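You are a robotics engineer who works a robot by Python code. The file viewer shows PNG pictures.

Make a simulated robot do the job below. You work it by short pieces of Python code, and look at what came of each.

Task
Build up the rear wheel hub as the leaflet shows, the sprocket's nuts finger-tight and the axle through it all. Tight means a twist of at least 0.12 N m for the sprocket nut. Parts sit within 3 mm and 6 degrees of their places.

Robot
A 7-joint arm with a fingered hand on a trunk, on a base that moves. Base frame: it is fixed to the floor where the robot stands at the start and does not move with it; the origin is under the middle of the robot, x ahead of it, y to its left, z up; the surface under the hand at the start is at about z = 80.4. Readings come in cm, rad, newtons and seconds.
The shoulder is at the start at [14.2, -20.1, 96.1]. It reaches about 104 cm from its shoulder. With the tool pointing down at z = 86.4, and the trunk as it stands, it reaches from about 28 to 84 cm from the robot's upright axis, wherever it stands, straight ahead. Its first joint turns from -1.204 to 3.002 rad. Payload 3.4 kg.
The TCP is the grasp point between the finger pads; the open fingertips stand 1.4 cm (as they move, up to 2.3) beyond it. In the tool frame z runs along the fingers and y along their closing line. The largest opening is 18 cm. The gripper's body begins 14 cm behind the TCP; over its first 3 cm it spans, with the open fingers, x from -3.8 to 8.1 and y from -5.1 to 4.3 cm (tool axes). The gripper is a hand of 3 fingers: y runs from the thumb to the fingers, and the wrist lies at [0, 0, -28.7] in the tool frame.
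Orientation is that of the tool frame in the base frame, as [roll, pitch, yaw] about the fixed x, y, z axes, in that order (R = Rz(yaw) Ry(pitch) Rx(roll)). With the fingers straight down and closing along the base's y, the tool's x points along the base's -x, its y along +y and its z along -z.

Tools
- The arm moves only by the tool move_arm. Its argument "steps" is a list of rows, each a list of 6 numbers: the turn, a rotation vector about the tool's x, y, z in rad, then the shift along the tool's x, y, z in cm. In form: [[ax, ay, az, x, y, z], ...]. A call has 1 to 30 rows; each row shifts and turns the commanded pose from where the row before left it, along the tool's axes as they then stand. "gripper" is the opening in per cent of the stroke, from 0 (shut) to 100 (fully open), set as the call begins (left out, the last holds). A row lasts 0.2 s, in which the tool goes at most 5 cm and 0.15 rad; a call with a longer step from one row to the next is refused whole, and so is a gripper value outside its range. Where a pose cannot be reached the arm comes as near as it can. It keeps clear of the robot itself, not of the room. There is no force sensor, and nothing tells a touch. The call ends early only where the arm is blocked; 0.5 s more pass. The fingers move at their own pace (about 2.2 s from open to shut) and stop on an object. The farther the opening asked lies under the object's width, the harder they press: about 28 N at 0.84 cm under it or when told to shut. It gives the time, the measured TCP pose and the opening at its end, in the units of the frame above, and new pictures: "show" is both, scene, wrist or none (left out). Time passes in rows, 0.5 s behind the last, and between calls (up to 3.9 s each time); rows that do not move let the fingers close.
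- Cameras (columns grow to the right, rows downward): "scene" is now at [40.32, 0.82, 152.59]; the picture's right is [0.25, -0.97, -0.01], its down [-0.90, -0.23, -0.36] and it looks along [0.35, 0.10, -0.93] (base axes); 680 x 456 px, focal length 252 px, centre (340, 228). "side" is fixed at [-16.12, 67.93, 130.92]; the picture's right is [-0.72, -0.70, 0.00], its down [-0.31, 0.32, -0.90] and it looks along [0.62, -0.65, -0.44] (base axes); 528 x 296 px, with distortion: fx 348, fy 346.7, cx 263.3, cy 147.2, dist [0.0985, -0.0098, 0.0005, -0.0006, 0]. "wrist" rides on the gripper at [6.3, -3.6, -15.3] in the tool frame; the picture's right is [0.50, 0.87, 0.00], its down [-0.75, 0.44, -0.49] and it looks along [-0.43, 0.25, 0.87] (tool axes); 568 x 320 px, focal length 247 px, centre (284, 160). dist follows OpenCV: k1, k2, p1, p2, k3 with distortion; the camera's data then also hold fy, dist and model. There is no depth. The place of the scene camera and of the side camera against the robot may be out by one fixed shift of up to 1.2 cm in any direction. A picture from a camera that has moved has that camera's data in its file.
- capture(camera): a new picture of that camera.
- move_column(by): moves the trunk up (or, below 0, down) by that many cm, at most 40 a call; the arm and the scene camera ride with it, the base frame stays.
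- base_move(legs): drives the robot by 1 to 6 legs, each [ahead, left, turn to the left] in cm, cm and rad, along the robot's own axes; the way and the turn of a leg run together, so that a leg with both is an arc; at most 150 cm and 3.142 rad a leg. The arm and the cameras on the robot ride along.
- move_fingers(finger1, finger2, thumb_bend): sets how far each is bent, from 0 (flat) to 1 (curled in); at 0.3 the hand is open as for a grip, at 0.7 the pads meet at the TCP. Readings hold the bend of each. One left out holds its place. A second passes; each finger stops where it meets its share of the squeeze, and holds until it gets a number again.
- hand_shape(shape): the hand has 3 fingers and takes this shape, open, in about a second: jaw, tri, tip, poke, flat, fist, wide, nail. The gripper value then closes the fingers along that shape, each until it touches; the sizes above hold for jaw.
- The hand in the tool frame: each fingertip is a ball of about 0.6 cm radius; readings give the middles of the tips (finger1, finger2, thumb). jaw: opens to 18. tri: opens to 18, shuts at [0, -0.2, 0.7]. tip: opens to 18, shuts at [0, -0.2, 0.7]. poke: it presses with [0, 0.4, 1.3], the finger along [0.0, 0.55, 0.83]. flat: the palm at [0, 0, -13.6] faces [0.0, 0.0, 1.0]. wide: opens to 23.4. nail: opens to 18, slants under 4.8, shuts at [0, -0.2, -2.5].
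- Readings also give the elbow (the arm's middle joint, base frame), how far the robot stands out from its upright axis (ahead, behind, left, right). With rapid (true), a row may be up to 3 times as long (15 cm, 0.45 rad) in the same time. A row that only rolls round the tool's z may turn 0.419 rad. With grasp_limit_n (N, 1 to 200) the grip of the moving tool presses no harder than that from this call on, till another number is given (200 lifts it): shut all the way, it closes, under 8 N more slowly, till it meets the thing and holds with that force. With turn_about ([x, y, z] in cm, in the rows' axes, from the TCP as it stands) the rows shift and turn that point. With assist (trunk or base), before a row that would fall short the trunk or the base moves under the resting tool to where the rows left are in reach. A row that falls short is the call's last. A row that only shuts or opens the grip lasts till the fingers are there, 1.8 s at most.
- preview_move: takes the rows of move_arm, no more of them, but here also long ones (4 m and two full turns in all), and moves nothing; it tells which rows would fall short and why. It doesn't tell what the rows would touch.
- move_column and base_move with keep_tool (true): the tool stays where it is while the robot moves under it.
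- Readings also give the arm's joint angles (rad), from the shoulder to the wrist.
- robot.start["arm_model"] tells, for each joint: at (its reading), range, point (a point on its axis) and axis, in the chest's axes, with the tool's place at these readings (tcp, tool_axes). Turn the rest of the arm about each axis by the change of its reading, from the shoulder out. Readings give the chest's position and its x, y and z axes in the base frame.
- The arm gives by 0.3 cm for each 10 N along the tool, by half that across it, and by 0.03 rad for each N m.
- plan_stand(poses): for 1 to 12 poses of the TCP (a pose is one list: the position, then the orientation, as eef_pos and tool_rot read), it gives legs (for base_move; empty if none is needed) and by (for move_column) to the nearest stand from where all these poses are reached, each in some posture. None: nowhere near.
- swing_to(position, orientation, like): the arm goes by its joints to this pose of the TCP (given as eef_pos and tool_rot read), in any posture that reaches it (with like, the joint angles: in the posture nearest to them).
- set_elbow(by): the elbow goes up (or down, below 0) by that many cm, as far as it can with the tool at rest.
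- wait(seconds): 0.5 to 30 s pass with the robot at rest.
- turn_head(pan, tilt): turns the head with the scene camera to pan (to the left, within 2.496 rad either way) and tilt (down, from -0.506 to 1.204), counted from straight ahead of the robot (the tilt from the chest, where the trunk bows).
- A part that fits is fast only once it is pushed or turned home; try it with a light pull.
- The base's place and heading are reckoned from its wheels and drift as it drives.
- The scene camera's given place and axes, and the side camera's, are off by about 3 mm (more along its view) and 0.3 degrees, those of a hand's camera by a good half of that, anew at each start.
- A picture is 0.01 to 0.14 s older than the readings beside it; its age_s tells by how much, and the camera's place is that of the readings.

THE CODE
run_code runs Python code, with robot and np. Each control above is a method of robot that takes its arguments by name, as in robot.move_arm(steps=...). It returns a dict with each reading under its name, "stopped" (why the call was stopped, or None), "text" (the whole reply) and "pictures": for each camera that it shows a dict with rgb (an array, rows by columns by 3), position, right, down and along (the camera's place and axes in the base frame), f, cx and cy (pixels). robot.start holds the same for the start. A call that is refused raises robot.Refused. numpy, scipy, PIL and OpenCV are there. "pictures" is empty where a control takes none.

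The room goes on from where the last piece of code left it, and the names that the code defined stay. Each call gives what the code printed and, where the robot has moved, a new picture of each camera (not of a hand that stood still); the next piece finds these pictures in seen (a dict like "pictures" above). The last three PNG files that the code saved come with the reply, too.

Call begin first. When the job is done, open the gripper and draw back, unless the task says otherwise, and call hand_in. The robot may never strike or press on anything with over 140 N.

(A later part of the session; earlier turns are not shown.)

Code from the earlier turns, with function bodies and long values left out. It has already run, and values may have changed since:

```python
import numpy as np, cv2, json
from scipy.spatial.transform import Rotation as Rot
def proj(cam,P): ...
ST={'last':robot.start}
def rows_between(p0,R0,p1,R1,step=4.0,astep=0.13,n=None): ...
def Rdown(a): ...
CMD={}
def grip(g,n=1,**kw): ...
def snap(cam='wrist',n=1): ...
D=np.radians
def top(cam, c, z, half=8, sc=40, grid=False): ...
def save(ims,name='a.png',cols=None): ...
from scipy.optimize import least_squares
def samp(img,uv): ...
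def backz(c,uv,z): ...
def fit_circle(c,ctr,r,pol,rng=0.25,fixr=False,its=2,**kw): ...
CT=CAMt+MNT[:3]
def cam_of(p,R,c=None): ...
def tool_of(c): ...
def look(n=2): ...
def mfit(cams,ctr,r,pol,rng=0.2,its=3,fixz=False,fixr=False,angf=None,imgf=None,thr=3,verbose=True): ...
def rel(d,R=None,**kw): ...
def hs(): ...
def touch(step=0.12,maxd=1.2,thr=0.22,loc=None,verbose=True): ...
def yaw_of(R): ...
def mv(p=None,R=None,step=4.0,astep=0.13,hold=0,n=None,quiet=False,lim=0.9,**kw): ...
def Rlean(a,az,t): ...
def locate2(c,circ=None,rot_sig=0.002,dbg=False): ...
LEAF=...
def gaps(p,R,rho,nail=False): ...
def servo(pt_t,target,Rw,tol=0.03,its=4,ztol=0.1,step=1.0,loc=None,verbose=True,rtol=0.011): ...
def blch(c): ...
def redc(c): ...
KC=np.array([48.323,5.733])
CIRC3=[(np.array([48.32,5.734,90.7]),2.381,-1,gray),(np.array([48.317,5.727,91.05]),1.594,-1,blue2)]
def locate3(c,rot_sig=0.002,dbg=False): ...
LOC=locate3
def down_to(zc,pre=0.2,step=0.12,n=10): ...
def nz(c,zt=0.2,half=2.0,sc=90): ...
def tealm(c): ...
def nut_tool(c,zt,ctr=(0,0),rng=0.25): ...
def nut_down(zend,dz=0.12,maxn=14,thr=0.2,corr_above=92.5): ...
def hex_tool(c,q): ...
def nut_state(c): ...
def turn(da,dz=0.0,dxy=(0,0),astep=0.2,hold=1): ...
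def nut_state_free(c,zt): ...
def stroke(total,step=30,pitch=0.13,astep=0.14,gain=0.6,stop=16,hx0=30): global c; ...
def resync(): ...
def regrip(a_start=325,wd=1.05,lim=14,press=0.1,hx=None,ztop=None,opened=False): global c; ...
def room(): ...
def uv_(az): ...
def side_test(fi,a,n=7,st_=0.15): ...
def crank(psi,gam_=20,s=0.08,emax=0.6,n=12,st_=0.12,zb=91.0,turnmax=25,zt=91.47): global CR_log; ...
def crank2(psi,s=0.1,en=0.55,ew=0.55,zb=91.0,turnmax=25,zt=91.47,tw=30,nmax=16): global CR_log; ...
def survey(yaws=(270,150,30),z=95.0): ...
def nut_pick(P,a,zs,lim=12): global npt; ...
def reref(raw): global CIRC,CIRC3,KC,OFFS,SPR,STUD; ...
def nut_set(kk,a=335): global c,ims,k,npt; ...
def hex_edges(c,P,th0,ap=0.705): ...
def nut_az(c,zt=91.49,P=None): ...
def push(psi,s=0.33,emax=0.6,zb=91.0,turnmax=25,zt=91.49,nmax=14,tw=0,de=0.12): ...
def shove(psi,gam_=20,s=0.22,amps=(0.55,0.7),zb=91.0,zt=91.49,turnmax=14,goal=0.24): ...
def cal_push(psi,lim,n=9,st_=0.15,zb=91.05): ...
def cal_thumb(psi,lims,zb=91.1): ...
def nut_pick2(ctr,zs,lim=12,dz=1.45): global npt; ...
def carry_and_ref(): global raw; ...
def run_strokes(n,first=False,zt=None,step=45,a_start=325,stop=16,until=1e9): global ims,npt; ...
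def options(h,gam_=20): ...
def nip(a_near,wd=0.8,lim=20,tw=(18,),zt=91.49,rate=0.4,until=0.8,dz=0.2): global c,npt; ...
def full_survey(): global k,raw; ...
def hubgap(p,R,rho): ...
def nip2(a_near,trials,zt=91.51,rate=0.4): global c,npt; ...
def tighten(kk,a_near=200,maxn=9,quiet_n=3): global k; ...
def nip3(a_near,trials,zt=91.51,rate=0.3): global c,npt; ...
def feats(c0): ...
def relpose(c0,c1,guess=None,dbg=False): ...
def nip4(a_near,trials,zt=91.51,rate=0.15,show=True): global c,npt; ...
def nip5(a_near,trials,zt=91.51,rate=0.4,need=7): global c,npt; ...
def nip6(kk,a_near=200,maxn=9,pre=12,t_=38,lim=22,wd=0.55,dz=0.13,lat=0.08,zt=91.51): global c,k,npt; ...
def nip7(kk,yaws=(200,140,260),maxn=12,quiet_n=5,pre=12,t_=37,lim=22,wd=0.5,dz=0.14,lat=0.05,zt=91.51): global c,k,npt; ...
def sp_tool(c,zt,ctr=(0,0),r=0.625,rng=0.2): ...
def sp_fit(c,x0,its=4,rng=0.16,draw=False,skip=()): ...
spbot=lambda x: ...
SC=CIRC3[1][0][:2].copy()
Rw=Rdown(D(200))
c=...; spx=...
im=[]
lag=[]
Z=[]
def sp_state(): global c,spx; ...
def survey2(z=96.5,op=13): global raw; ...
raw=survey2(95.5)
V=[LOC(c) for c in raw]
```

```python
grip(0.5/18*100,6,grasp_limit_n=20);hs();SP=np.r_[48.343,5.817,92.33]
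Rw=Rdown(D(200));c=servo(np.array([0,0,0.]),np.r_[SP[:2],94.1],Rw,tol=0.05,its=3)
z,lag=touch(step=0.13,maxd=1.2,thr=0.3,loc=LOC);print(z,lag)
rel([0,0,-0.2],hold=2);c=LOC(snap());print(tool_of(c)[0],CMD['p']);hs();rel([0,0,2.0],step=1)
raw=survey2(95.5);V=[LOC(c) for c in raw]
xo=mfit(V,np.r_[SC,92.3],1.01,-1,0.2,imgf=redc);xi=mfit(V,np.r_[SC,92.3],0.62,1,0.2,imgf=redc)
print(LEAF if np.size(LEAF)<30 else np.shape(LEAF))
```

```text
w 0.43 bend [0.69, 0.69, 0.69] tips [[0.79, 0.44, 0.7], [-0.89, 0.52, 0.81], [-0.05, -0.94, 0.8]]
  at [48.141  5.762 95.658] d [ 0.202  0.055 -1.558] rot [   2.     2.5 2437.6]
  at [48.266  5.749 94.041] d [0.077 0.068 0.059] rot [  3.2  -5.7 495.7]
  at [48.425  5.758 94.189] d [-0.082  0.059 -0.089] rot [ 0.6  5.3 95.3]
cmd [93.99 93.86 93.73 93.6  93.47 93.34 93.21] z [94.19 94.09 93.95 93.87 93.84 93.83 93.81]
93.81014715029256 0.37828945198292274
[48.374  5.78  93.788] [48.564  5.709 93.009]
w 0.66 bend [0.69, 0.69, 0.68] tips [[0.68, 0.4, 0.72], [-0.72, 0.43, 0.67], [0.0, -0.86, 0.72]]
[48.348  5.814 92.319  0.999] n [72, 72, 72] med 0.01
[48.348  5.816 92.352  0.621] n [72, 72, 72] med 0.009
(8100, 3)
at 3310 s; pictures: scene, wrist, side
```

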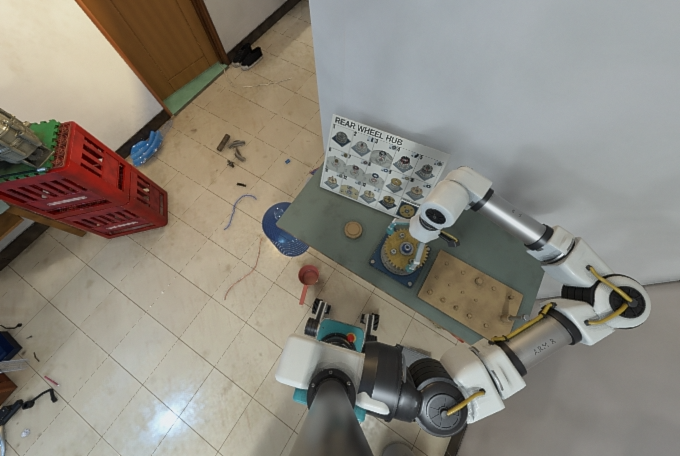

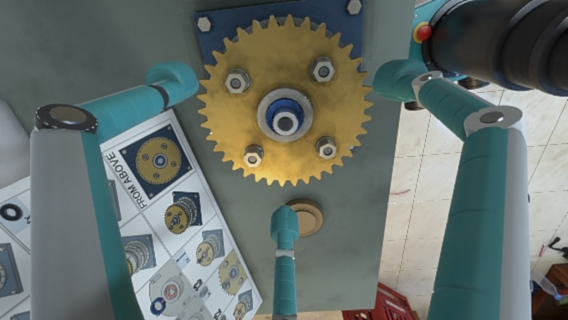

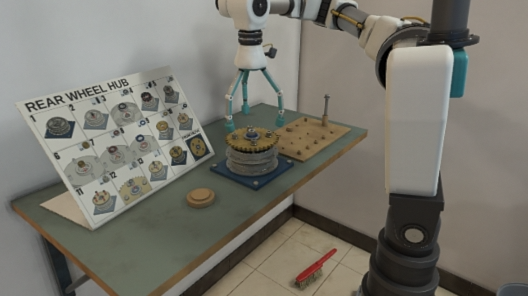

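```python
im=[];BV=[]
for a in (60,240):
    R=Rlean(D(a),D(a+30),D(14));p=np.r_[48.35,5.8,0]-R@CT;p[2]=95.5
    print(p,p+R@CT,gaps(p,R,7))
    mv([p[0],p[1],97],Rdown(D(a)),quiet=True,astep=0.15);mv(p,R,quiet=True,hold=2)
    for it in range(2):
        c=LOC(snap(n=2));d=np.r_[np.array([48.35,5.8])-c['position'][:2],0];rel(d)
    c=LOC(snap(n=8));print(c['position']);BV.append(c)
    im.append(np.clip(255*(top(c,[48.35,5.8],92.33,1.3,180)/255.)**0.55*1.2,0,255).astype(np.uint8));mv([p[0],p[1],97],Rdown(D(a)),quiet=True)
save(im,'a.png');save([c['rgb'] for c in BV],'b.png')
```

```text
[48.319  8.975 95.5  ] [ 48.35    5.8   112.069] {'leaf': np.float64(14.7), 'wall': np.float64(27.8), 'axle': np.float64(38.1)}
[ 48.331   5.802 112.312]
[48.381  2.625 95.5  ] [ 48.35    5.8   112.069] {'leaf': np.float64(14.5), 'wall': np.float64(27.8), 'axle': np.float64(25.4)}
[ 48.264   5.851 112.263]
at 3325 s; pictures: scene, wrist, side, a.png, b.png
```

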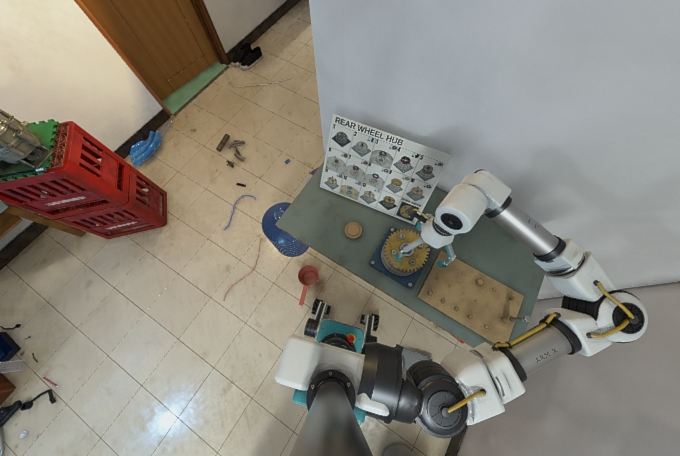

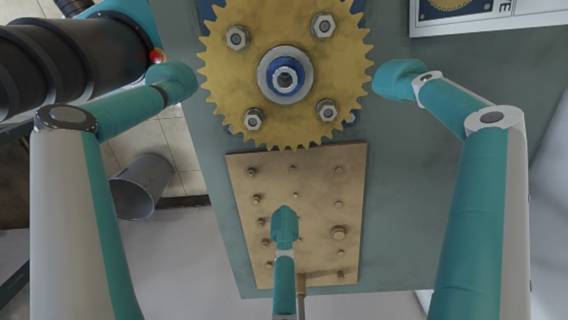

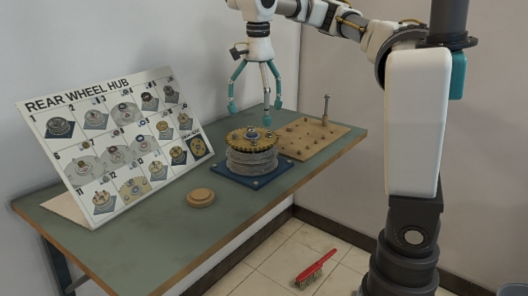

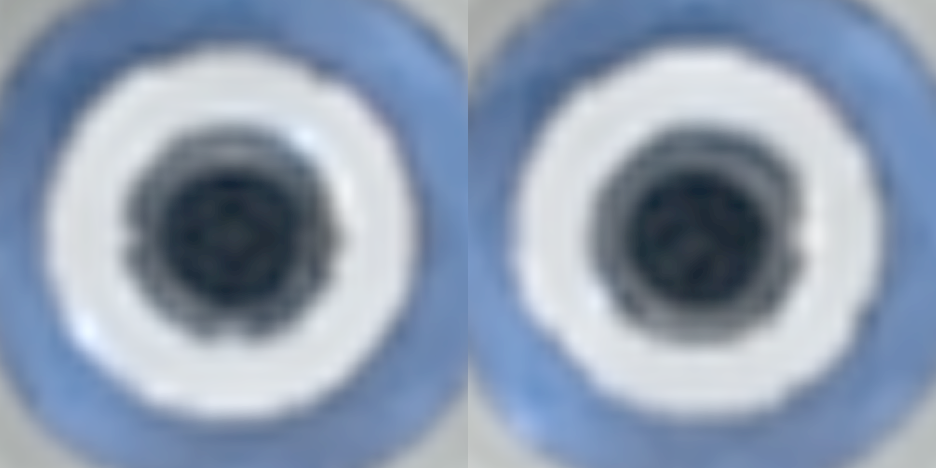

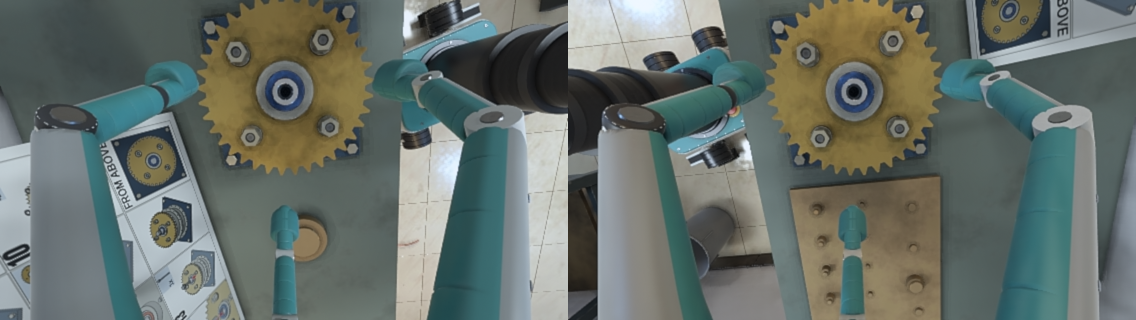

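```python
resync();grip(7/18*100,1);mv([48.3,2,101],Rdown(D(200)),quiet=True)
for P in ([50,-15,101],[51,-34.4,101]):mv(P,Rdown(D(200)),step=3,quiet=True);print(ST['last']['elbow'],ST['last']['joint angles'][6])
AV=[]
for a in (210,100,-10):
    mv([51,-34.4,97.5],Rdown(D(a)),step=2.5,astep=0.15,quiet=True,hold=2);AV.append(look(3));print(ST['last']['elbow'],ST['last']['joint angles'][6])
save([top(c,[51,-34.4],92.8,5,50,True) for c in AV],'a.png')
```

```text
[37.19, -45.77, 117.21] -0.813
[23.78, -51.57, 114.27] -1.436
[21.6, -51.71, 115.65] -1.627
[21.03, -52.03, 117.51] 0.293
[20.99, -52.03, 118.27] 2.208
at 3340 s; pictures: scene, wrist, side, a.png
```

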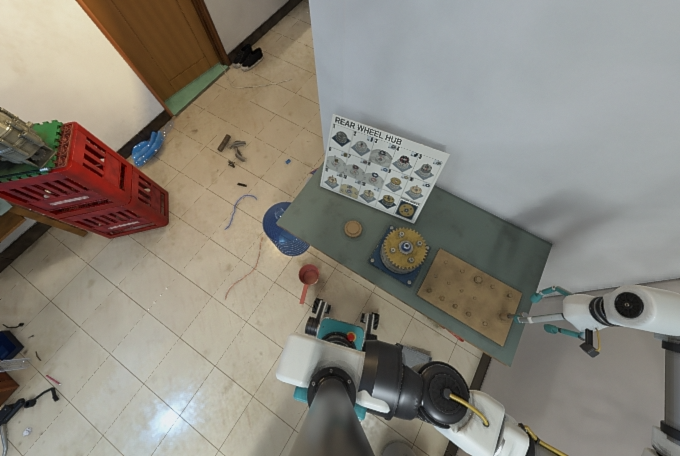

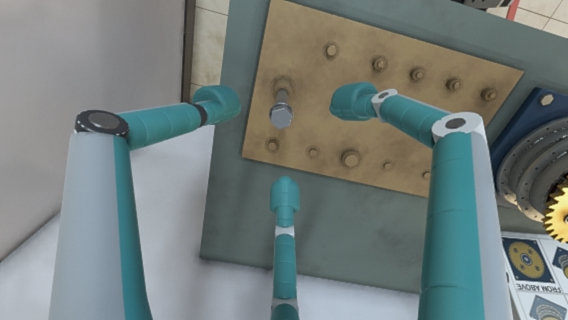

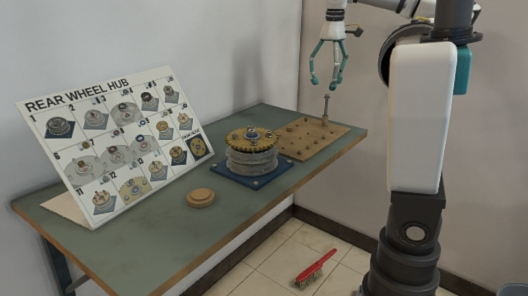

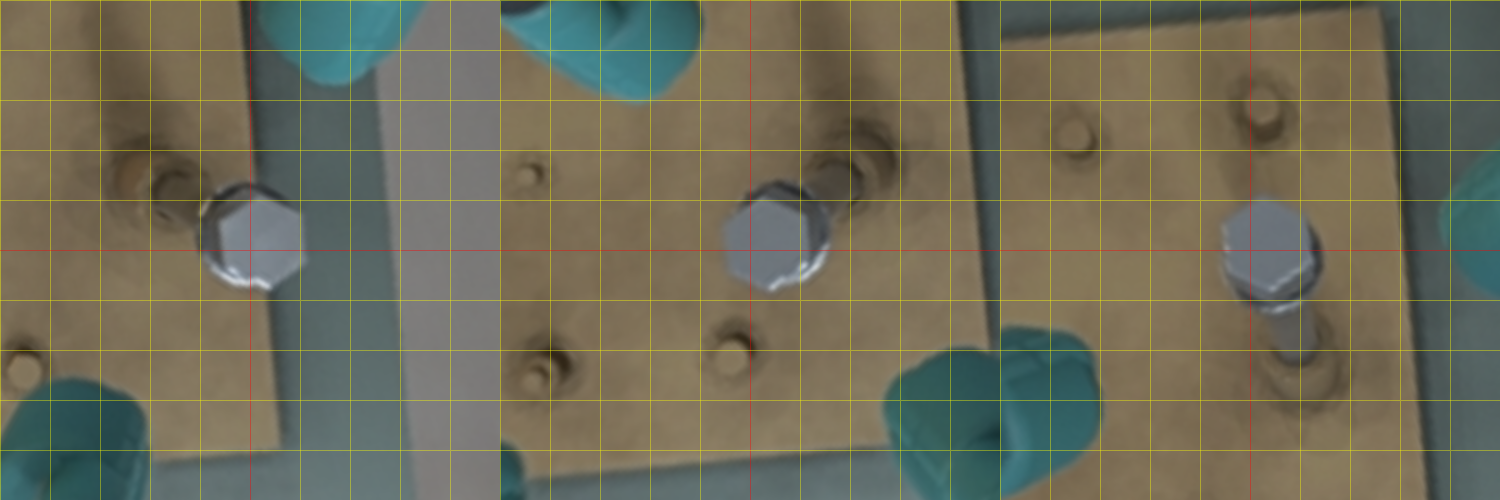

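```python
AV2=[]
for P,a in (([44,-34.7,97.5],-30),([51.1,-26,97.5],240)):
    print(gaps(P,Rdown(D(a)),4))
mv([51,-34.4,99],Rdown(D(90)),quiet=True,astep=0.15)
for P,a in (([59,-34.7,96.5],150),([51.1,-26.5,96.5],240)):
    mv([P[0],P[1],99],Rdown(D(a)),quiet=True,astep=0.15);mv(P,quiet=True,hold=2);AV2.append(look(4));print(ST['last']['joint angles'][6],AV2[-1]['position']);mv([P[0],P[1],99],quiet=True)
def upright(c,ctr,half=2.5,z0=80,z1=94,sc=60):
    v=c['position'][:2]-np.array(ctr[:2]);v/=np.linalg.norm(v);w=np.array([-v[1],v[0]])
    s=(np.arange(int(2*half*sc))+0.5)/sc-half;z=z1-(np.arange(int((z1-z0)*sc))+0.5)/sc;S,Z=np.meshgrid(s,z)
    P=np.stack([ctr[0]+w[0]*S,ctr[1]+w[1]*S,Z],-1);uv=(proj(c,P)-0.5).astype(np.float32)
    im=cv2.remap(c['rgb'],uv[...,0],uv[...,1],cv2.INTER_CUBIC).copy()
    for zz in range(int(np.ceil(z0)),int(z1)+1):
        y=int((z1-zz)*sc);cv2.line(im,(0,y),(14,y),(255,255,0),1);cv2.putText(im,str(zz),(16,y+4),0,0.4,(255,255,0))
    for y in range(0,im.shape[0],12):im[y,int(half*sc)]=(255,0,0)
    return im
AX=np.array([51.12,-34.72,92.8]);sd=snap('side',4);sn=snap('scene',4)
save([upright(c,AX) for c in AV2+AV],'a.png')
```

```text
{'leaf': np.float64(46.8), 'wall': np.float64(36.5), 'axle': np.float64(2.6)}
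{'leaf': np.float64(35.5), 'wall': np.float64(29.2), 'axle': np.float64(3.6)}
-0.644 [ 65.835 -34.8   111.866]
-1.901 [ 51.002 -19.356 111.69 ]
at 3351 s; pictures: scene, wrist, side, a.png
```

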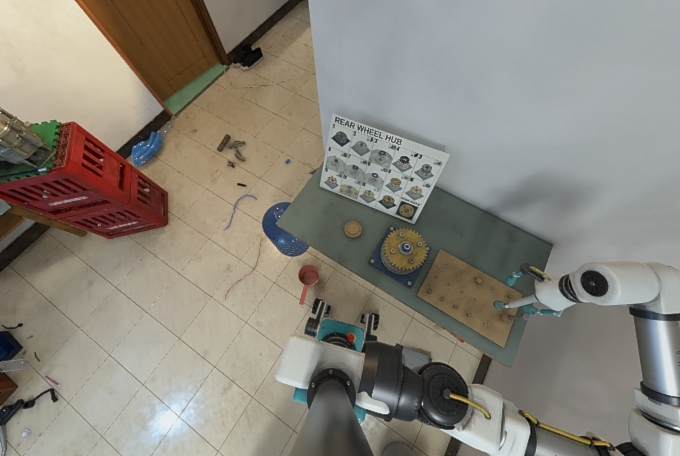

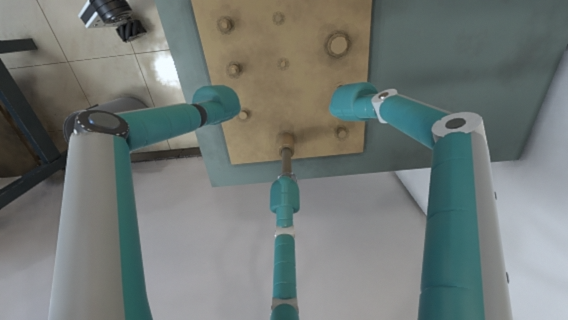

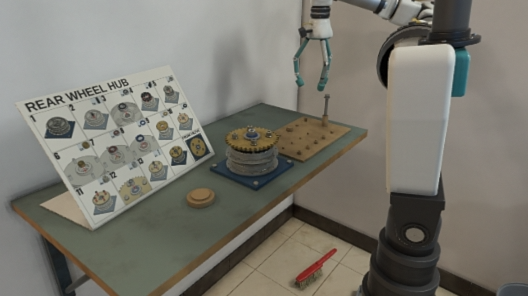

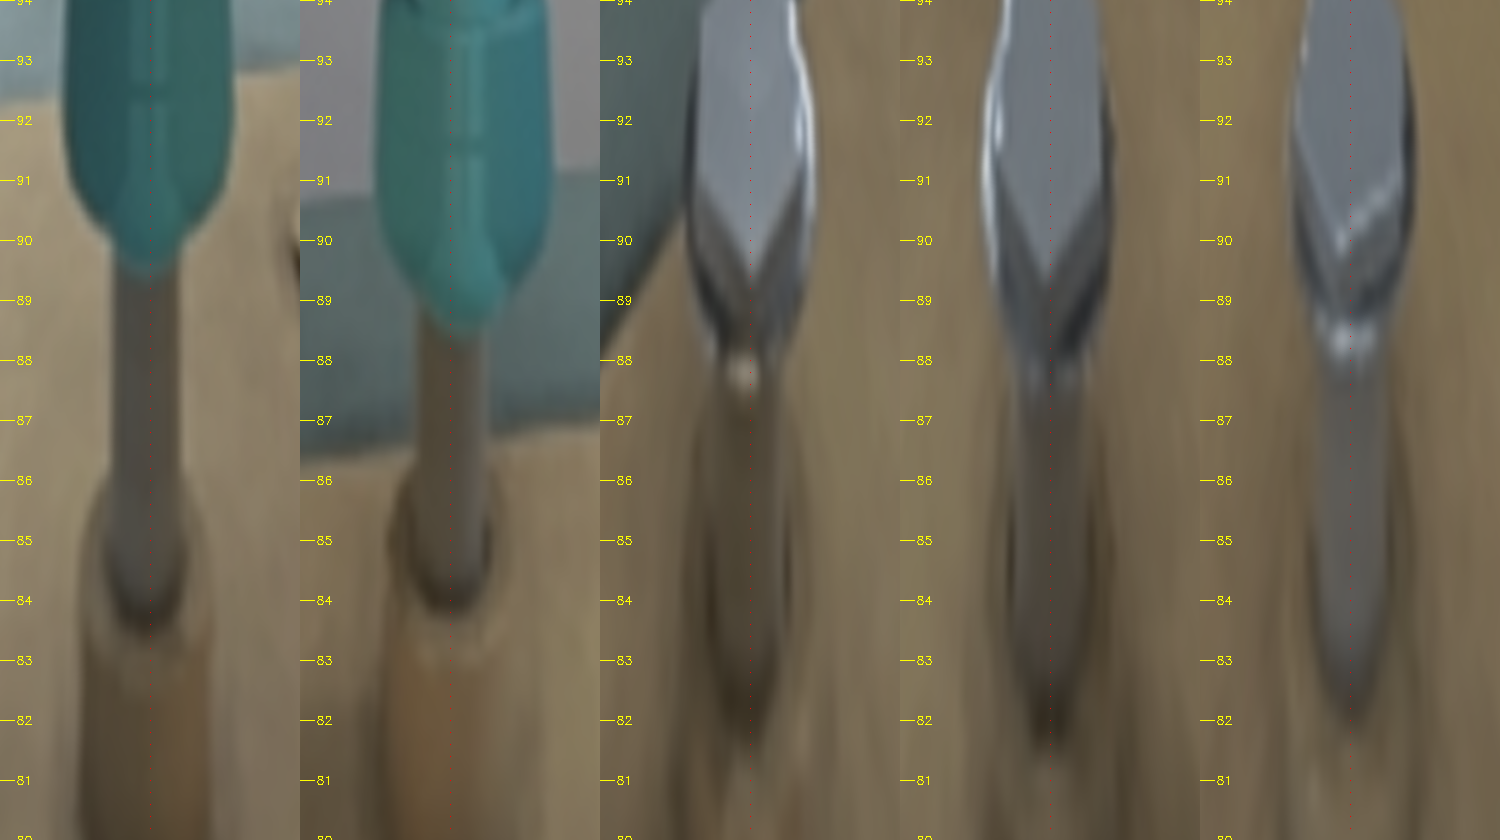

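```python
def head_fit(c,P,th0,ap=0.85,rng=0.2):
    img=blch(c) if False else (c['rgb'][...,2].astype(np.float32));m=cv2.dilate(tealm(c).astype(np.uint8),np.ones((3,3),np.uint8))>0;x=np.array([D(th0),P[0],P[1],ap])
    for it in range(4):
        pts=[];t=np.linspace(-rng,rng,31)
        for j in range(6):
            n=uv_(np.degrees(x[0])+60*j);w=np.array([-n[1],n[0],0]);S=np.linspace(-0.36,0.36,7)
            Q=np.array([x[1],x[2],P[2]])+n*(x[3]+t)[None,:,None]+w*S[:,None,None];uv=proj(c,Q);G=-np.gradient(samp(img,uv),axis=1)
            for i in range(7):
                jm=G[i].argmax()
                if 0<jm<30 and G[i,jm]>0.6 and not m[int(uv[i,jm,1]),int(uv[i,jm,0])]:
                    wt=np.clip(G[i]-0.6*G[i,jm],0,None);pts.append((j,(Q[i]*wt[:,None]).sum(0)/wt.sum()))
        if len(pts)<6:return None
        J=np.array([p[0] for p in pts]);X=np.array([p[1][:2] for p in pts])
        f=lambda y:np.r_[(X[:,0]-y[1])*np.cos(y[0]+J*np.pi/3)+(X[:,1]-y[2])*np.sin(y[0]+J*np.pi/3)-y[3],(y[3]-ap)*2]
        x=least_squares(f,x,loss='cauchy',f_scale=0.02).x;rng=max(0.11,rng*0.75)
    return np.array([x[1],x[2],P[2]]),np.degrees(x[0])%60,x[3],len(pts)
for z in (92.6,92.8,93.0):
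    H=[head_fit(c,[51.12,-34.72,z],33) for c in AV];print(z,[(h[0][:2].round(2),round(h[1],1),round(h[2],3),h[3]) for h in H],np.std([h[0][:2] for h in H],0))
mv([51.1,-26.5,99],Rdown(D(210)),quiet=True);mv([51.1,-27.5,95.2],quiet=True,hold=2);c=look(4);AV2.append(c);print(c['position']);mv([51.1,-26.5,99],quiet=True)
save([upright(c,AX,2.5,87,95,100)],'a.png')
```

```text
92.6 [(array([ 51.12, -34.72]), np.float64(34.9), np.float64(0.838), 40), (array([ 51.07, -34.69]), np.float64(36.1), np.float64(0.847), 40), (array([ 51.19, -34.72]), np.float64(36.8), np.float64(0.863), 42)] [0.047 0.016]
92.8 [(array([ 51.15, -34.66]), np.float64(34.9), np.float64(0.83), 40), (array([ 51.12, -34.74]), np.float64(36.2), np.float64(0.839), 40), (array([ 51.12, -34.74]), np.float64(36.9), np.float64(0.854), 42)] [0.017 0.036]
93.0 [(array([ 51.18, -34.6 ]), np.float64(34.9), np.float64(0.821), 40), (array([ 51.16, -34.79]), np.float64(36.2), np.float64(0.83), 40), (array([ 51.05, -34.76]), np.float64(37.0), np.float64(0.847), 42)] [0.058 0.084]
[ 54.395 -21.379 110.428]
at 3354 s; pictures: scene, wrist, side, a.png
```

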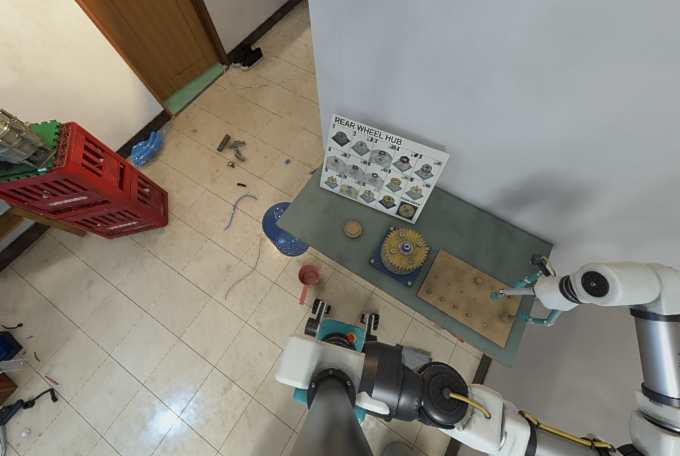

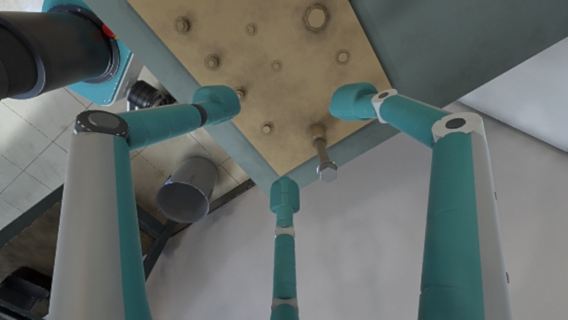

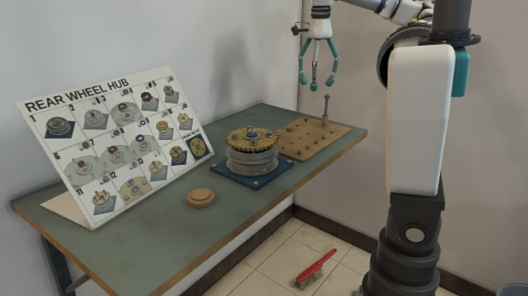

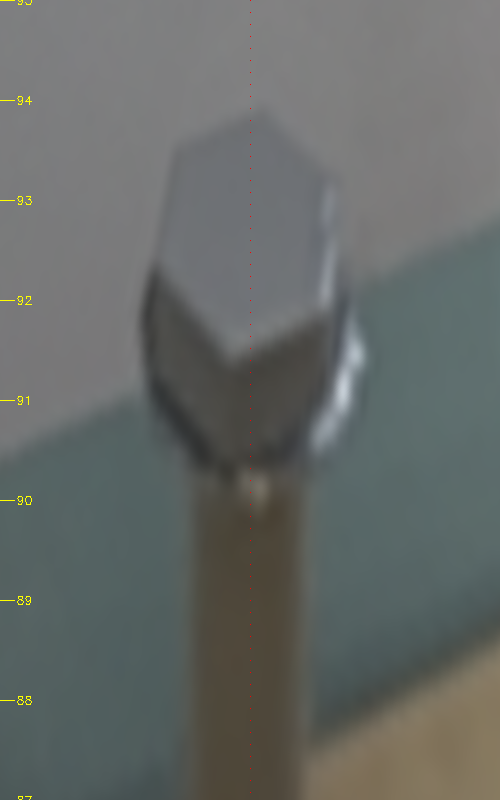

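```python
AX=np.array([51.13,-34.71,92.72]);Rw=Rdown(D(186));grip(2.9/18*100,1);mv([AX[0],AX[1],98],Rw,quiet=True,astep=0.15,hold=1)
rows=rows_between(CMD['p'],Rw,np.r_[AX[:2],101],Rw,n=1)+rows_between(np.r_[AX[:2],101],Rw,np.array([50,-15,107]),Rw,n=3)+rows_between(np.array([50,-15,107]),Rw,np.array([48.3,5.8,107]),Rw,n=3)
print(robot.preview_move(steps=rows)['text'][:400])
def head_center(z,its=4,tol=0.04):
    global c,AX
    for i in range(its):
        c=look();p,R=tool_of(c);h=head_fit(c,AX,36);AX=h[0];d=AX-(p+R@np.array([0,-0.03,p[2]-AX[2]]));d[2]=0 if i>0 and abs(z-p[2])<0.1 else z-p[2]
        er=Rot.from_matrix(Rw@R.T).as_rotvec();print('  head',AX,round(h[1],1),round(h[2],3),h[3],'tool',p,'d',d,'rot',(er*1000).round(1))
        if (np.linalg.norm(d[:2])<tol and abs(d[2])<0.1) or i==its-1:break
        rel(d*(0.85 if i else 1),Rot.from_rotvec(er*(i==0)*0.8).as_matrix()@CMD['R'],step=0.8)
head_center(95.0,2);head_center(92.95,5);hs();save([nz(c,0.23,2.2,100)],'a.png');cfree=look(4)
```

```text
every row is in reach
fingertips at the last pose, as now bent (base frame): [[50.3, 4.9, 106.2], [46.7, 4.6, 106.2], [48.2, 7.8, 106.2]]
  head [ 51.065 -34.698  92.72 ] 35.9 0.806 38 tool [ 50.823 -34.747  97.965] d [ 0.235  0.033 -2.965] rot [2.6 1.9 8.6]
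  head [ 51.096 -34.854  92.72 ] 35.0 0.819 32 tool [ 51.208 -34.785  95.054] d [-0.107 -0.096  0.   ] rot [ 1.1 -1.1  2.9]
  head [ 51.097 -34.851  92.72 ] 35.1 0.817 33 tool [ 51.208 -34.785  95.054] d [-0.106 -0.093 -2.104] rot [ 1.1 -1.1  2.9]
  head [ 51.09  -34.776  92.72 ] 35.0 0.818 42 tool [ 50.983 -34.886  92.92 ] d [0.11  0.081 0.   ] rot [ 0.7 -0.6  3.5]
  head [ 51.013 -34.73   92.72 ] 34.8 0.815 42 tool [ 51.017 -34.759  92.918] d [ 0. -0.  0.] rot [ 0.  -0.7  2.2]
w 3.02 bend [0.64, 0.64, 0.63] tips [[1.77, 1.01, 0.69], [-1.79, 0.91, 0.7], [-0.04, -2.1, 0.76]]
at 3360 s; pictures: scene, wrist, side, a.png
```

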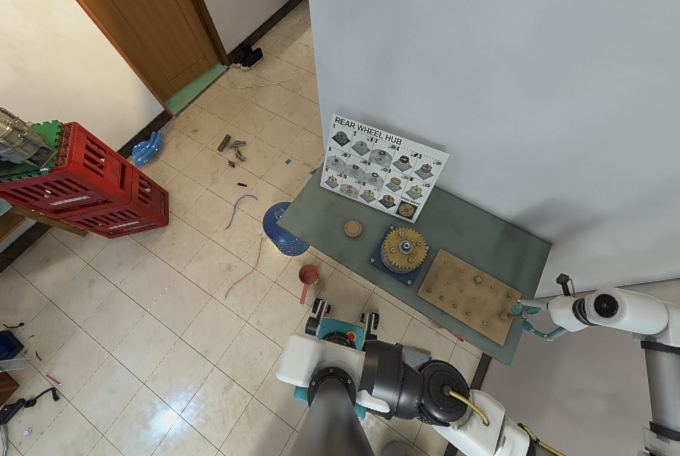

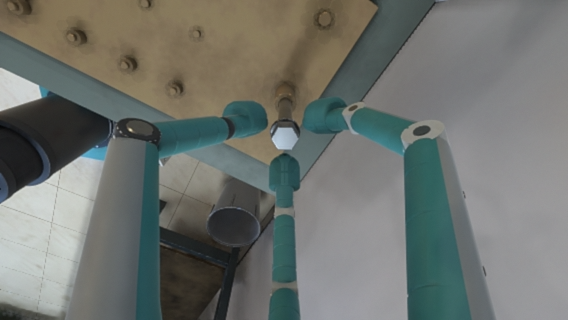

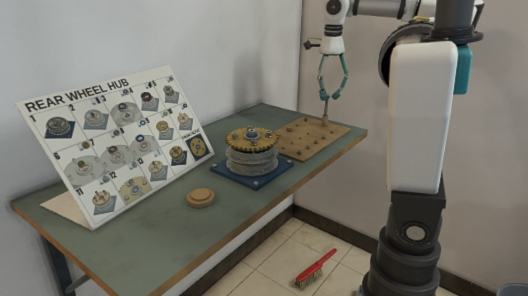

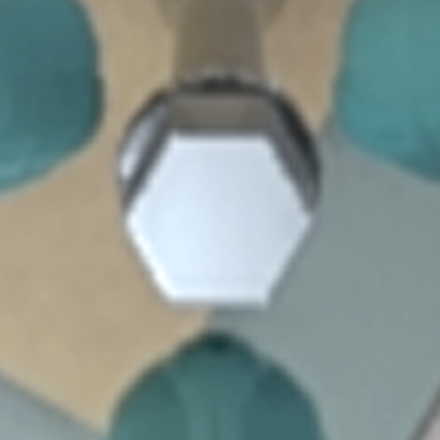

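```python
grip(1.3/18*100,5,grasp_limit_n=13);hs();c=look(3);im=[nz(c,0.23,4.5,50)];cheld=c
def head_tool(c,zt=0.2,ctr=(0,0)):
    cc=cam_of(np.zeros(3),Rdown(0),c);h=head_fit(cc,[-ctr[0],ctr[1],-zt],30,ap=0.82)
    return None if h is None else (np.array([-h[0][0],h[0][1],zt]),round(h[1],1),round(h[2],3),h[3])
print(head_tool(cfree),head_tool(c),tool_of(c)[0])
for dz in (0.6,1.4,1.5,1.5):
    rel([0,0,dz],step=0.4,hold=1);c=look(3);print(tool_of(c)[0],CMD['p'],head_tool(c));im.append(nz(c,0.23,4.5,50))
hs();save(im,'a.png',cols=5)
```

```text
w 1.67 bend [0.68, 0.67, 0.67] tips [[1.06, 0.56, 0.68], [-1.05, 0.6, 0.64], [-0.09, -1.07, 0.67]]
(array([-0.001, -0.029,  0.2  ]), np.float64(28.9), np.float64(0.816), 42) (array([-0.095,  0.051,  0.2  ]), np.float64(28.3), np.float64(0.811), 22) [ 51.005 -34.767  92.928]
[ 51.111 -34.845  93.452] [ 51.352 -34.702  93.531] (array([-0.095,  0.041,  0.2  ]), np.float64(29.2), np.float64(0.813), 22)
[ 51.128 -34.766  94.945] [ 51.352 -34.702  94.931] (array([-0.093,  0.042,  0.2  ]), np.float64(28.7), np.float64(0.811), 21)
[ 51.207 -34.733  96.287] [ 51.352 -34.702  96.431] (array([-0.089,  0.038,  0.2  ]), np.float64(28.2), np.float64(0.811), 20)
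[ 51.064 -34.774  97.834] [ 51.352 -34.702  97.931] (array([-0.097,  0.044,  0.2  ]), np.float64(29.2), np.float64(0.813), 22)
w 1.69 bend [0.68, 0.67, 0.66] tips [[1.06, 0.56, 0.68], [-1.05, 0.6, 0.64], [0.01, -1.19, 0.49]]
at 3367 s; pictures: scene, wrist, side
```

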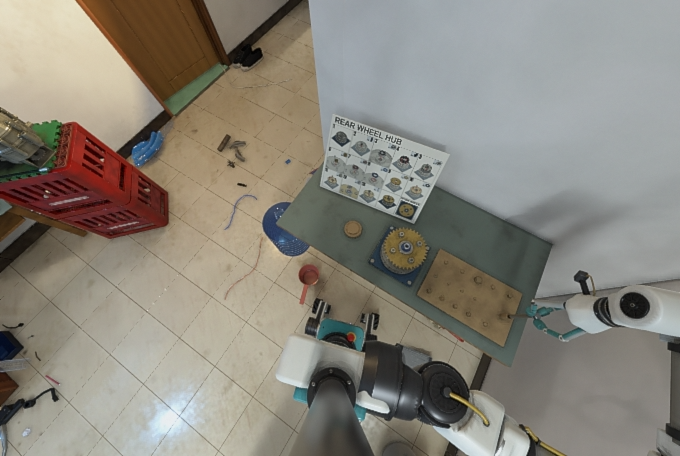

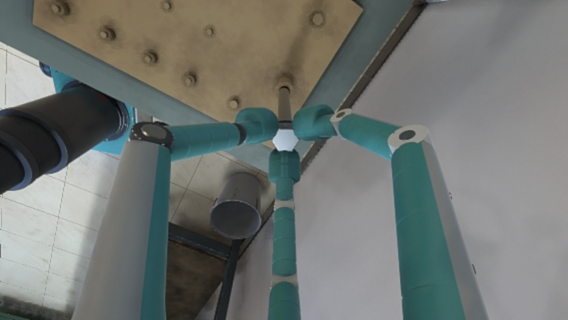

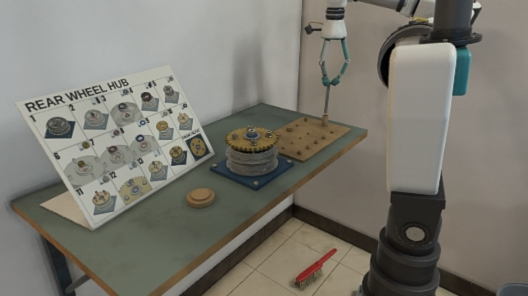

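```python
cout=c;rel([0,0,3],step=1,hold=1);mv([51,-33,107],step=1.5,quiet=True,hold=2);c=look(4)
def tipview(c,zt=12.1,half=2.2,sc=100):
    cc=cam_of(np.zeros(3),Rdown(D(150)),c);return np.clip(255*(top(cc,[0,0],-zt,half,sc)/255.)**0.8*1.15,0,255).astype(np.uint8)
sd=snap('side',4);uv=proj(sd,np.array([51,-33,101.]));print(uv)
i_=cv2.resize(sd['rgb'][max(0,int(uv[1])-36):int(uv[1])+37,int(uv[0])-36:int(uv[0])+37],(440,440),interpolation=cv2.INTER_CUBIC)
save([tipview(cout),tipview(c),nz(c,0.2,2.2,100),i_],'b.png');print(head_tool(c))
```

```text
[327.263  73.315]
(array([-0.079,  0.029,  0.2  ]), np.float64(29.1), np.float64(0.812), 20)
at 3370 s; pictures: scene, wrist, side, b.png
```

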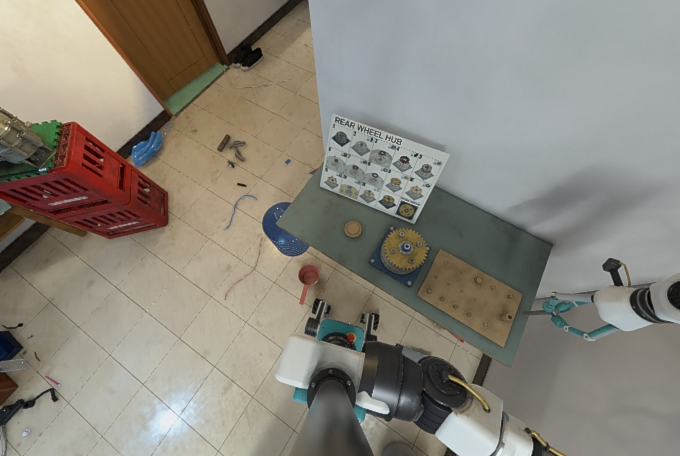

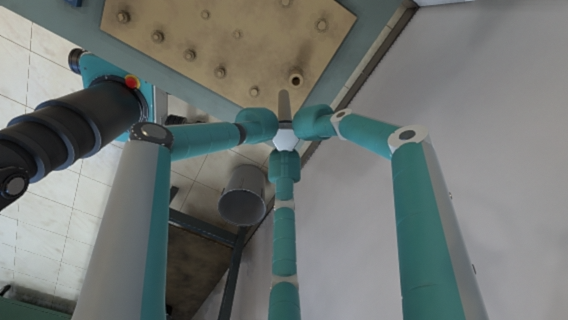

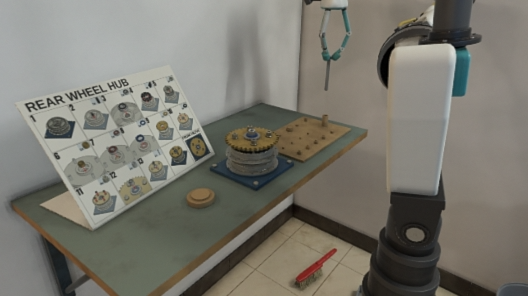

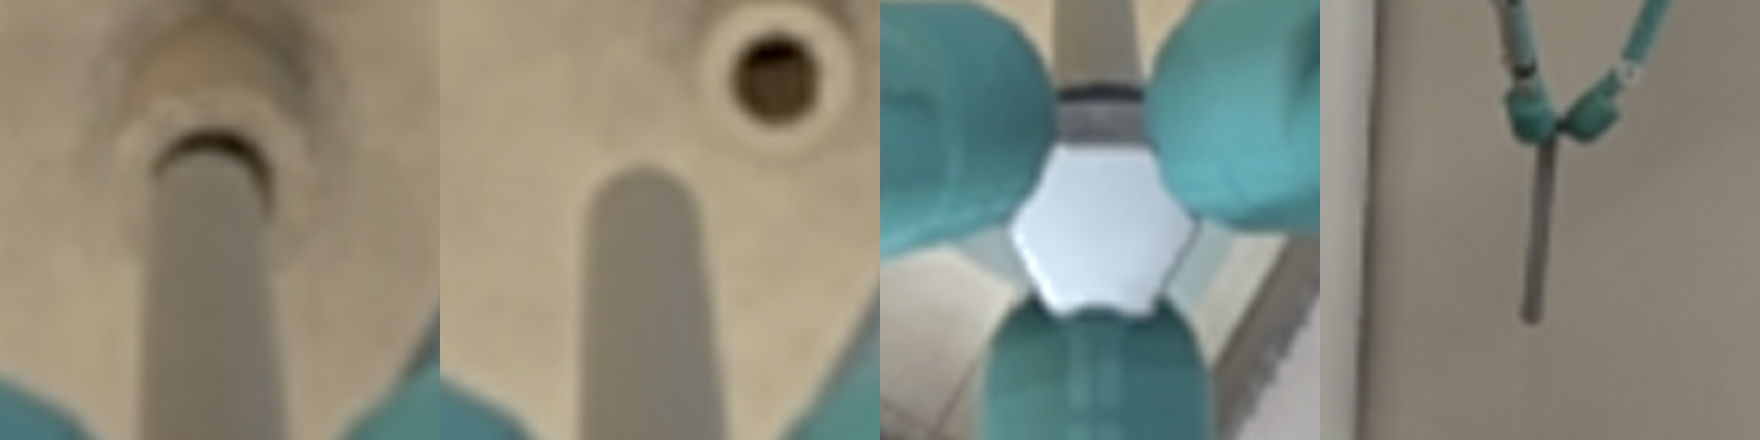

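```python
AL=11.92
def ax_fit(c,x0,hd,its=4,rng=0.25,draw=False,fitr=False):
    """x: tip x,y and radius, tool frame; hd: head top centre"""
    cc=cam_of(np.zeros(3),Rdown(0),c);R0=Rdown(0);m=cv2.dilate(tealm(c).astype(np.uint8),np.ones((3,3),np.uint8))>0;x=np.array(x0,float)
    ch=[c['rgb'][...,i].astype(np.float32) for i in range(3)]
    an=np.r_[330+np.arange(-80,81,8.),np.full(14,330-85.),np.full(14,330+85.)];up=np.r_[np.zeros(21),np.linspace(0.4,5,14),np.linspace(0.4,5,14)]
    def pts(x,r,idx):
        T=np.r_[x[:2],hd[2]+AL];o=T+(hd-T)[None]*(up[idx]/AL)[:,None];d=np.stack([np.cos(D(an[idx])),np.sin(D(an[idx])),0*an[idx]],-1)
        return (o[:,None]+d[:,None]*np.atleast_1d(r)[None,:,None])@R0.T
    al=np.arange(len(an))
    for it in range(its):
        t=np.linspace(-rng,rng,33);uv=proj(cc,pts(x,x[2]+t,al));G=np.sqrt(sum(np.gradient(samp(q,uv),axis=1)**2 for q in ch))/np.linalg.norm(uv[:,1]-uv[:,0],axis=1)[:,None];E=[]
        for i in al:
            j=G[i].argmax()
            if j in(0,32) or G[i,j]<5 or m[int(uv[i,j,1]),int(uv[i,j,0])]:continue
            n=uv[i,-1]-uv[i,0];w=np.clip(G[i]-0.75*G[i,j],0,None)*(np.abs(np.arange(33)-j)<11);E.append((i,(uv[i]*w[:,None]).sum(0)/w.sum(),n/np.linalg.norm(n)))
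        I=np.array([e[0] for e in E]);U=np.array([e[1] for e in E]);Nn=np.array([e[2] for e in E])
        f=lambda y:np.r_[((proj(cc,pts(y,y[2],I))[:,0]-U)*Nn).sum(1),(y[2]-x0[2])*(1 if fitr else 200),(y[:2]-x0[:2])*0.5]
        s=least_squares(f,x,loss='cauchy',f_scale=0.2);x=s.x;rng=max(0.14,rng*0.75)
    im=None
    if draw:
        zt=hd[2]+AL;im=tipview(c,zt,1.8,110).copy();c2=cam_of(np.zeros(3),Rdown(D(150)),c)
        for q in backz(c2,proj(cc,pts(x,x[2],al))[:,0],-zt):cv2.circle(im,(int((1.8-q[1])*110),int((1.8-q[0])*110)),1,(255,0,0),-1)
    return x,(int((I<21).sum()),int((I>=21).sum())),round(float(np.median(np.abs(s.fun))),2),im
hd=head_tool(c)[0];axx,n,e,i0=ax_fit(c,[0,0,0.58],hd,draw=True,fitr=True);print(axx,n,e)
for P in ([50,-15,107.5],[48.35,5.8,107.5]):mv(P,Rw,step=2.0,quiet=True,hold=1)
print(ST['last']['elbow'],ST['last']['joint angles']);hs()
c=locate3(snap(n=4),dbg=True);hd=head_tool(c)[0];axx,n,e,i1=ax_fit(c,axx,hd,draw=True,fitr=True);print(hd,axx,n,e,tool_of(c));save([i0,i1],'a.png')
```

```text
[-0.138 -0.105  0.587] (21, 28) 0.06
[40.18, -28.65, 140.87] [-0.38, 2.442, 0.78, 1.93, -0.855, 1.391, -0.431]
w 1.69 bend [0.68, 0.68, 0.66] tips [[1.06, 0.56, 0.68], [-1.05, 0.6, 0.64], [0.01, -1.19, 0.49]]
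n 23 2 [44, 40] med 0.57 [-0.081  0.151  0.068] [0.8 0.2 3.6]
[-0.051  0.031  0.2  ] [-0.109 -0.103  0.592] (18, 24) 0.11 (array([ 48.467,   5.793, 107.285]), array([[ 0.995,  0.097, -0.001],
       [ 0.097, -0.995, -0.001],
       [-0.001,  0.001, -1.   ]]))
at 3376 s; pictures: scene, wrist, side, a.png
```

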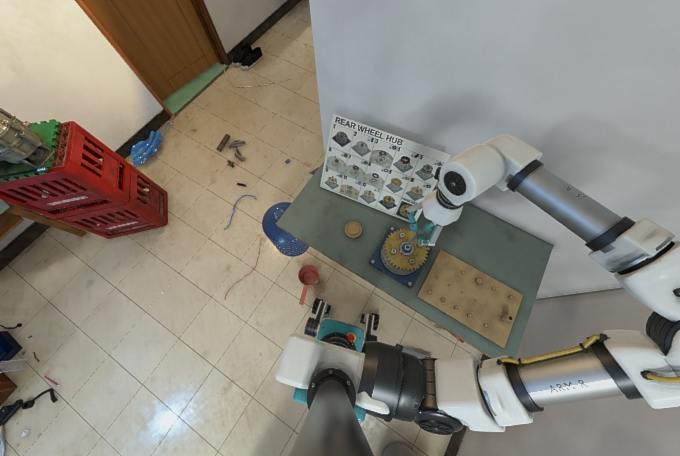

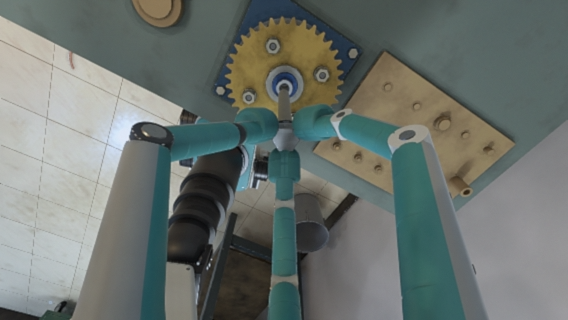

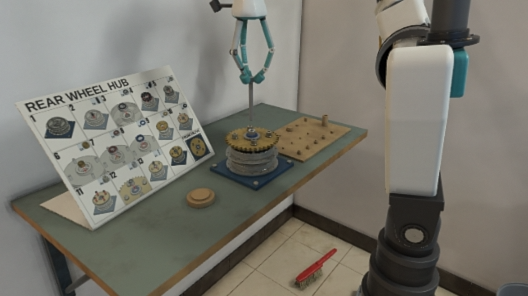

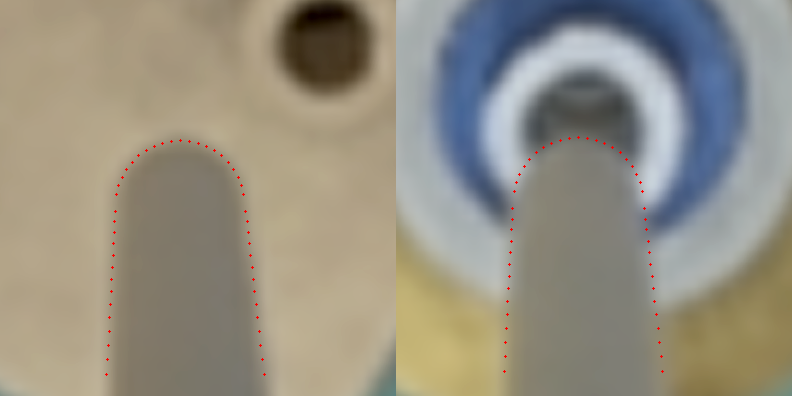

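```python
print(robot.preview_move(steps=[[0,0,0,0,0,3.5]]*4)['text'][:300])
SP=np.array([48.347,5.815,92.33]);axx[2]=0.59
def ax_state(n=3,draw=False,fit=True):
    global c,hd,axx
    c=LOC(snap(n=n));p,R=tool_of(c);h=head_tool(c,0.2,hd[:2])
    if h is not None and h[3]>12:hd=h[0]
    im=None
    if fit:axx,nn,e,im=ax_fit(c,np.r_[axx[:2],0.59],hd,its=3,rng=0.18,draw=draw)
    T=p+R@np.r_[axx[:2],hd[2]+AL];H=p+R@hd;az=np.degrees(np.arctan2(*(c['position'][:2]-SP[:2])[::-1]))
    f=fit_circle(c,SP,1.0,-1,0.15,fixr=True,its=2,img=redc(c),ang=D(az+np.arange(-110,111,5.)),mask=tealm(c));S=SP if f is None else f[0]
    return p,R,T,H,S,im
im=[]
for z in (93.3,92.7,92.7,92.7):
    p,R,T,H,S,i_=ax_state(draw=True);d=np.r_[S[:2],z]-T;print('tip',T,'head',H,'spacer',S[:2],'d',d,'in hand',axx[:2],ST['last']['elbow']);im.append(i_)
    rel(d*(1 if abs(d[2])>0.3 else 0.8),step=0.6)
p,R,T,H,S,i_=ax_state(draw=True);print('tip',T,'head',H,'spacer',S[:2],'d',S-T);im.append(i_);save(im[1:],'a.png')
```

```text
every row is in reach
fingertips at the last pose, as now bent (base frame): [[49.6, 5.2, 92.7], [47.5, 5.0, 92.7], [48.4, 6.8, 92.7]]
tip [48.327  5.873 95.15 ] head [ 48.413   5.757 107.07 ] spacer [48.355  5.834] d [ 0.028 -0.039 -1.85 ] in hand [-0.109 -0.108] [40.18, -28.65, 140.87]
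tip [48.563  6.028 93.426] head [ 48.447   5.767 105.345] spacer [48.348  5.812] d [-0.215 -0.216 -0.726] in hand [ 0.106 -0.188] [40.65, -28.7, 140.12]
tip [48.469  5.884 92.715] head [ 48.21    5.635 104.635] spacer [48.356  5.808] d [-0.113 -0.077 -0.015] in hand [ 0.26  -0.215] [40.67, -28.73, 140.01]
tip [48.429  5.877 92.674] head [ 48.108   5.595 104.595] spacer [48.377  5.839] d [-0.052 -0.039  0.026] in hand [ 0.338 -0.247] [40.78, -28.7, 140.23]
tip [48.446  5.874 92.706] head [ 48.056   5.621 104.626] spacer [48.365  5.834] d [-0.081 -0.04  -0.376]
at 3379 s; pictures: scene, wrist, side, a.png
```

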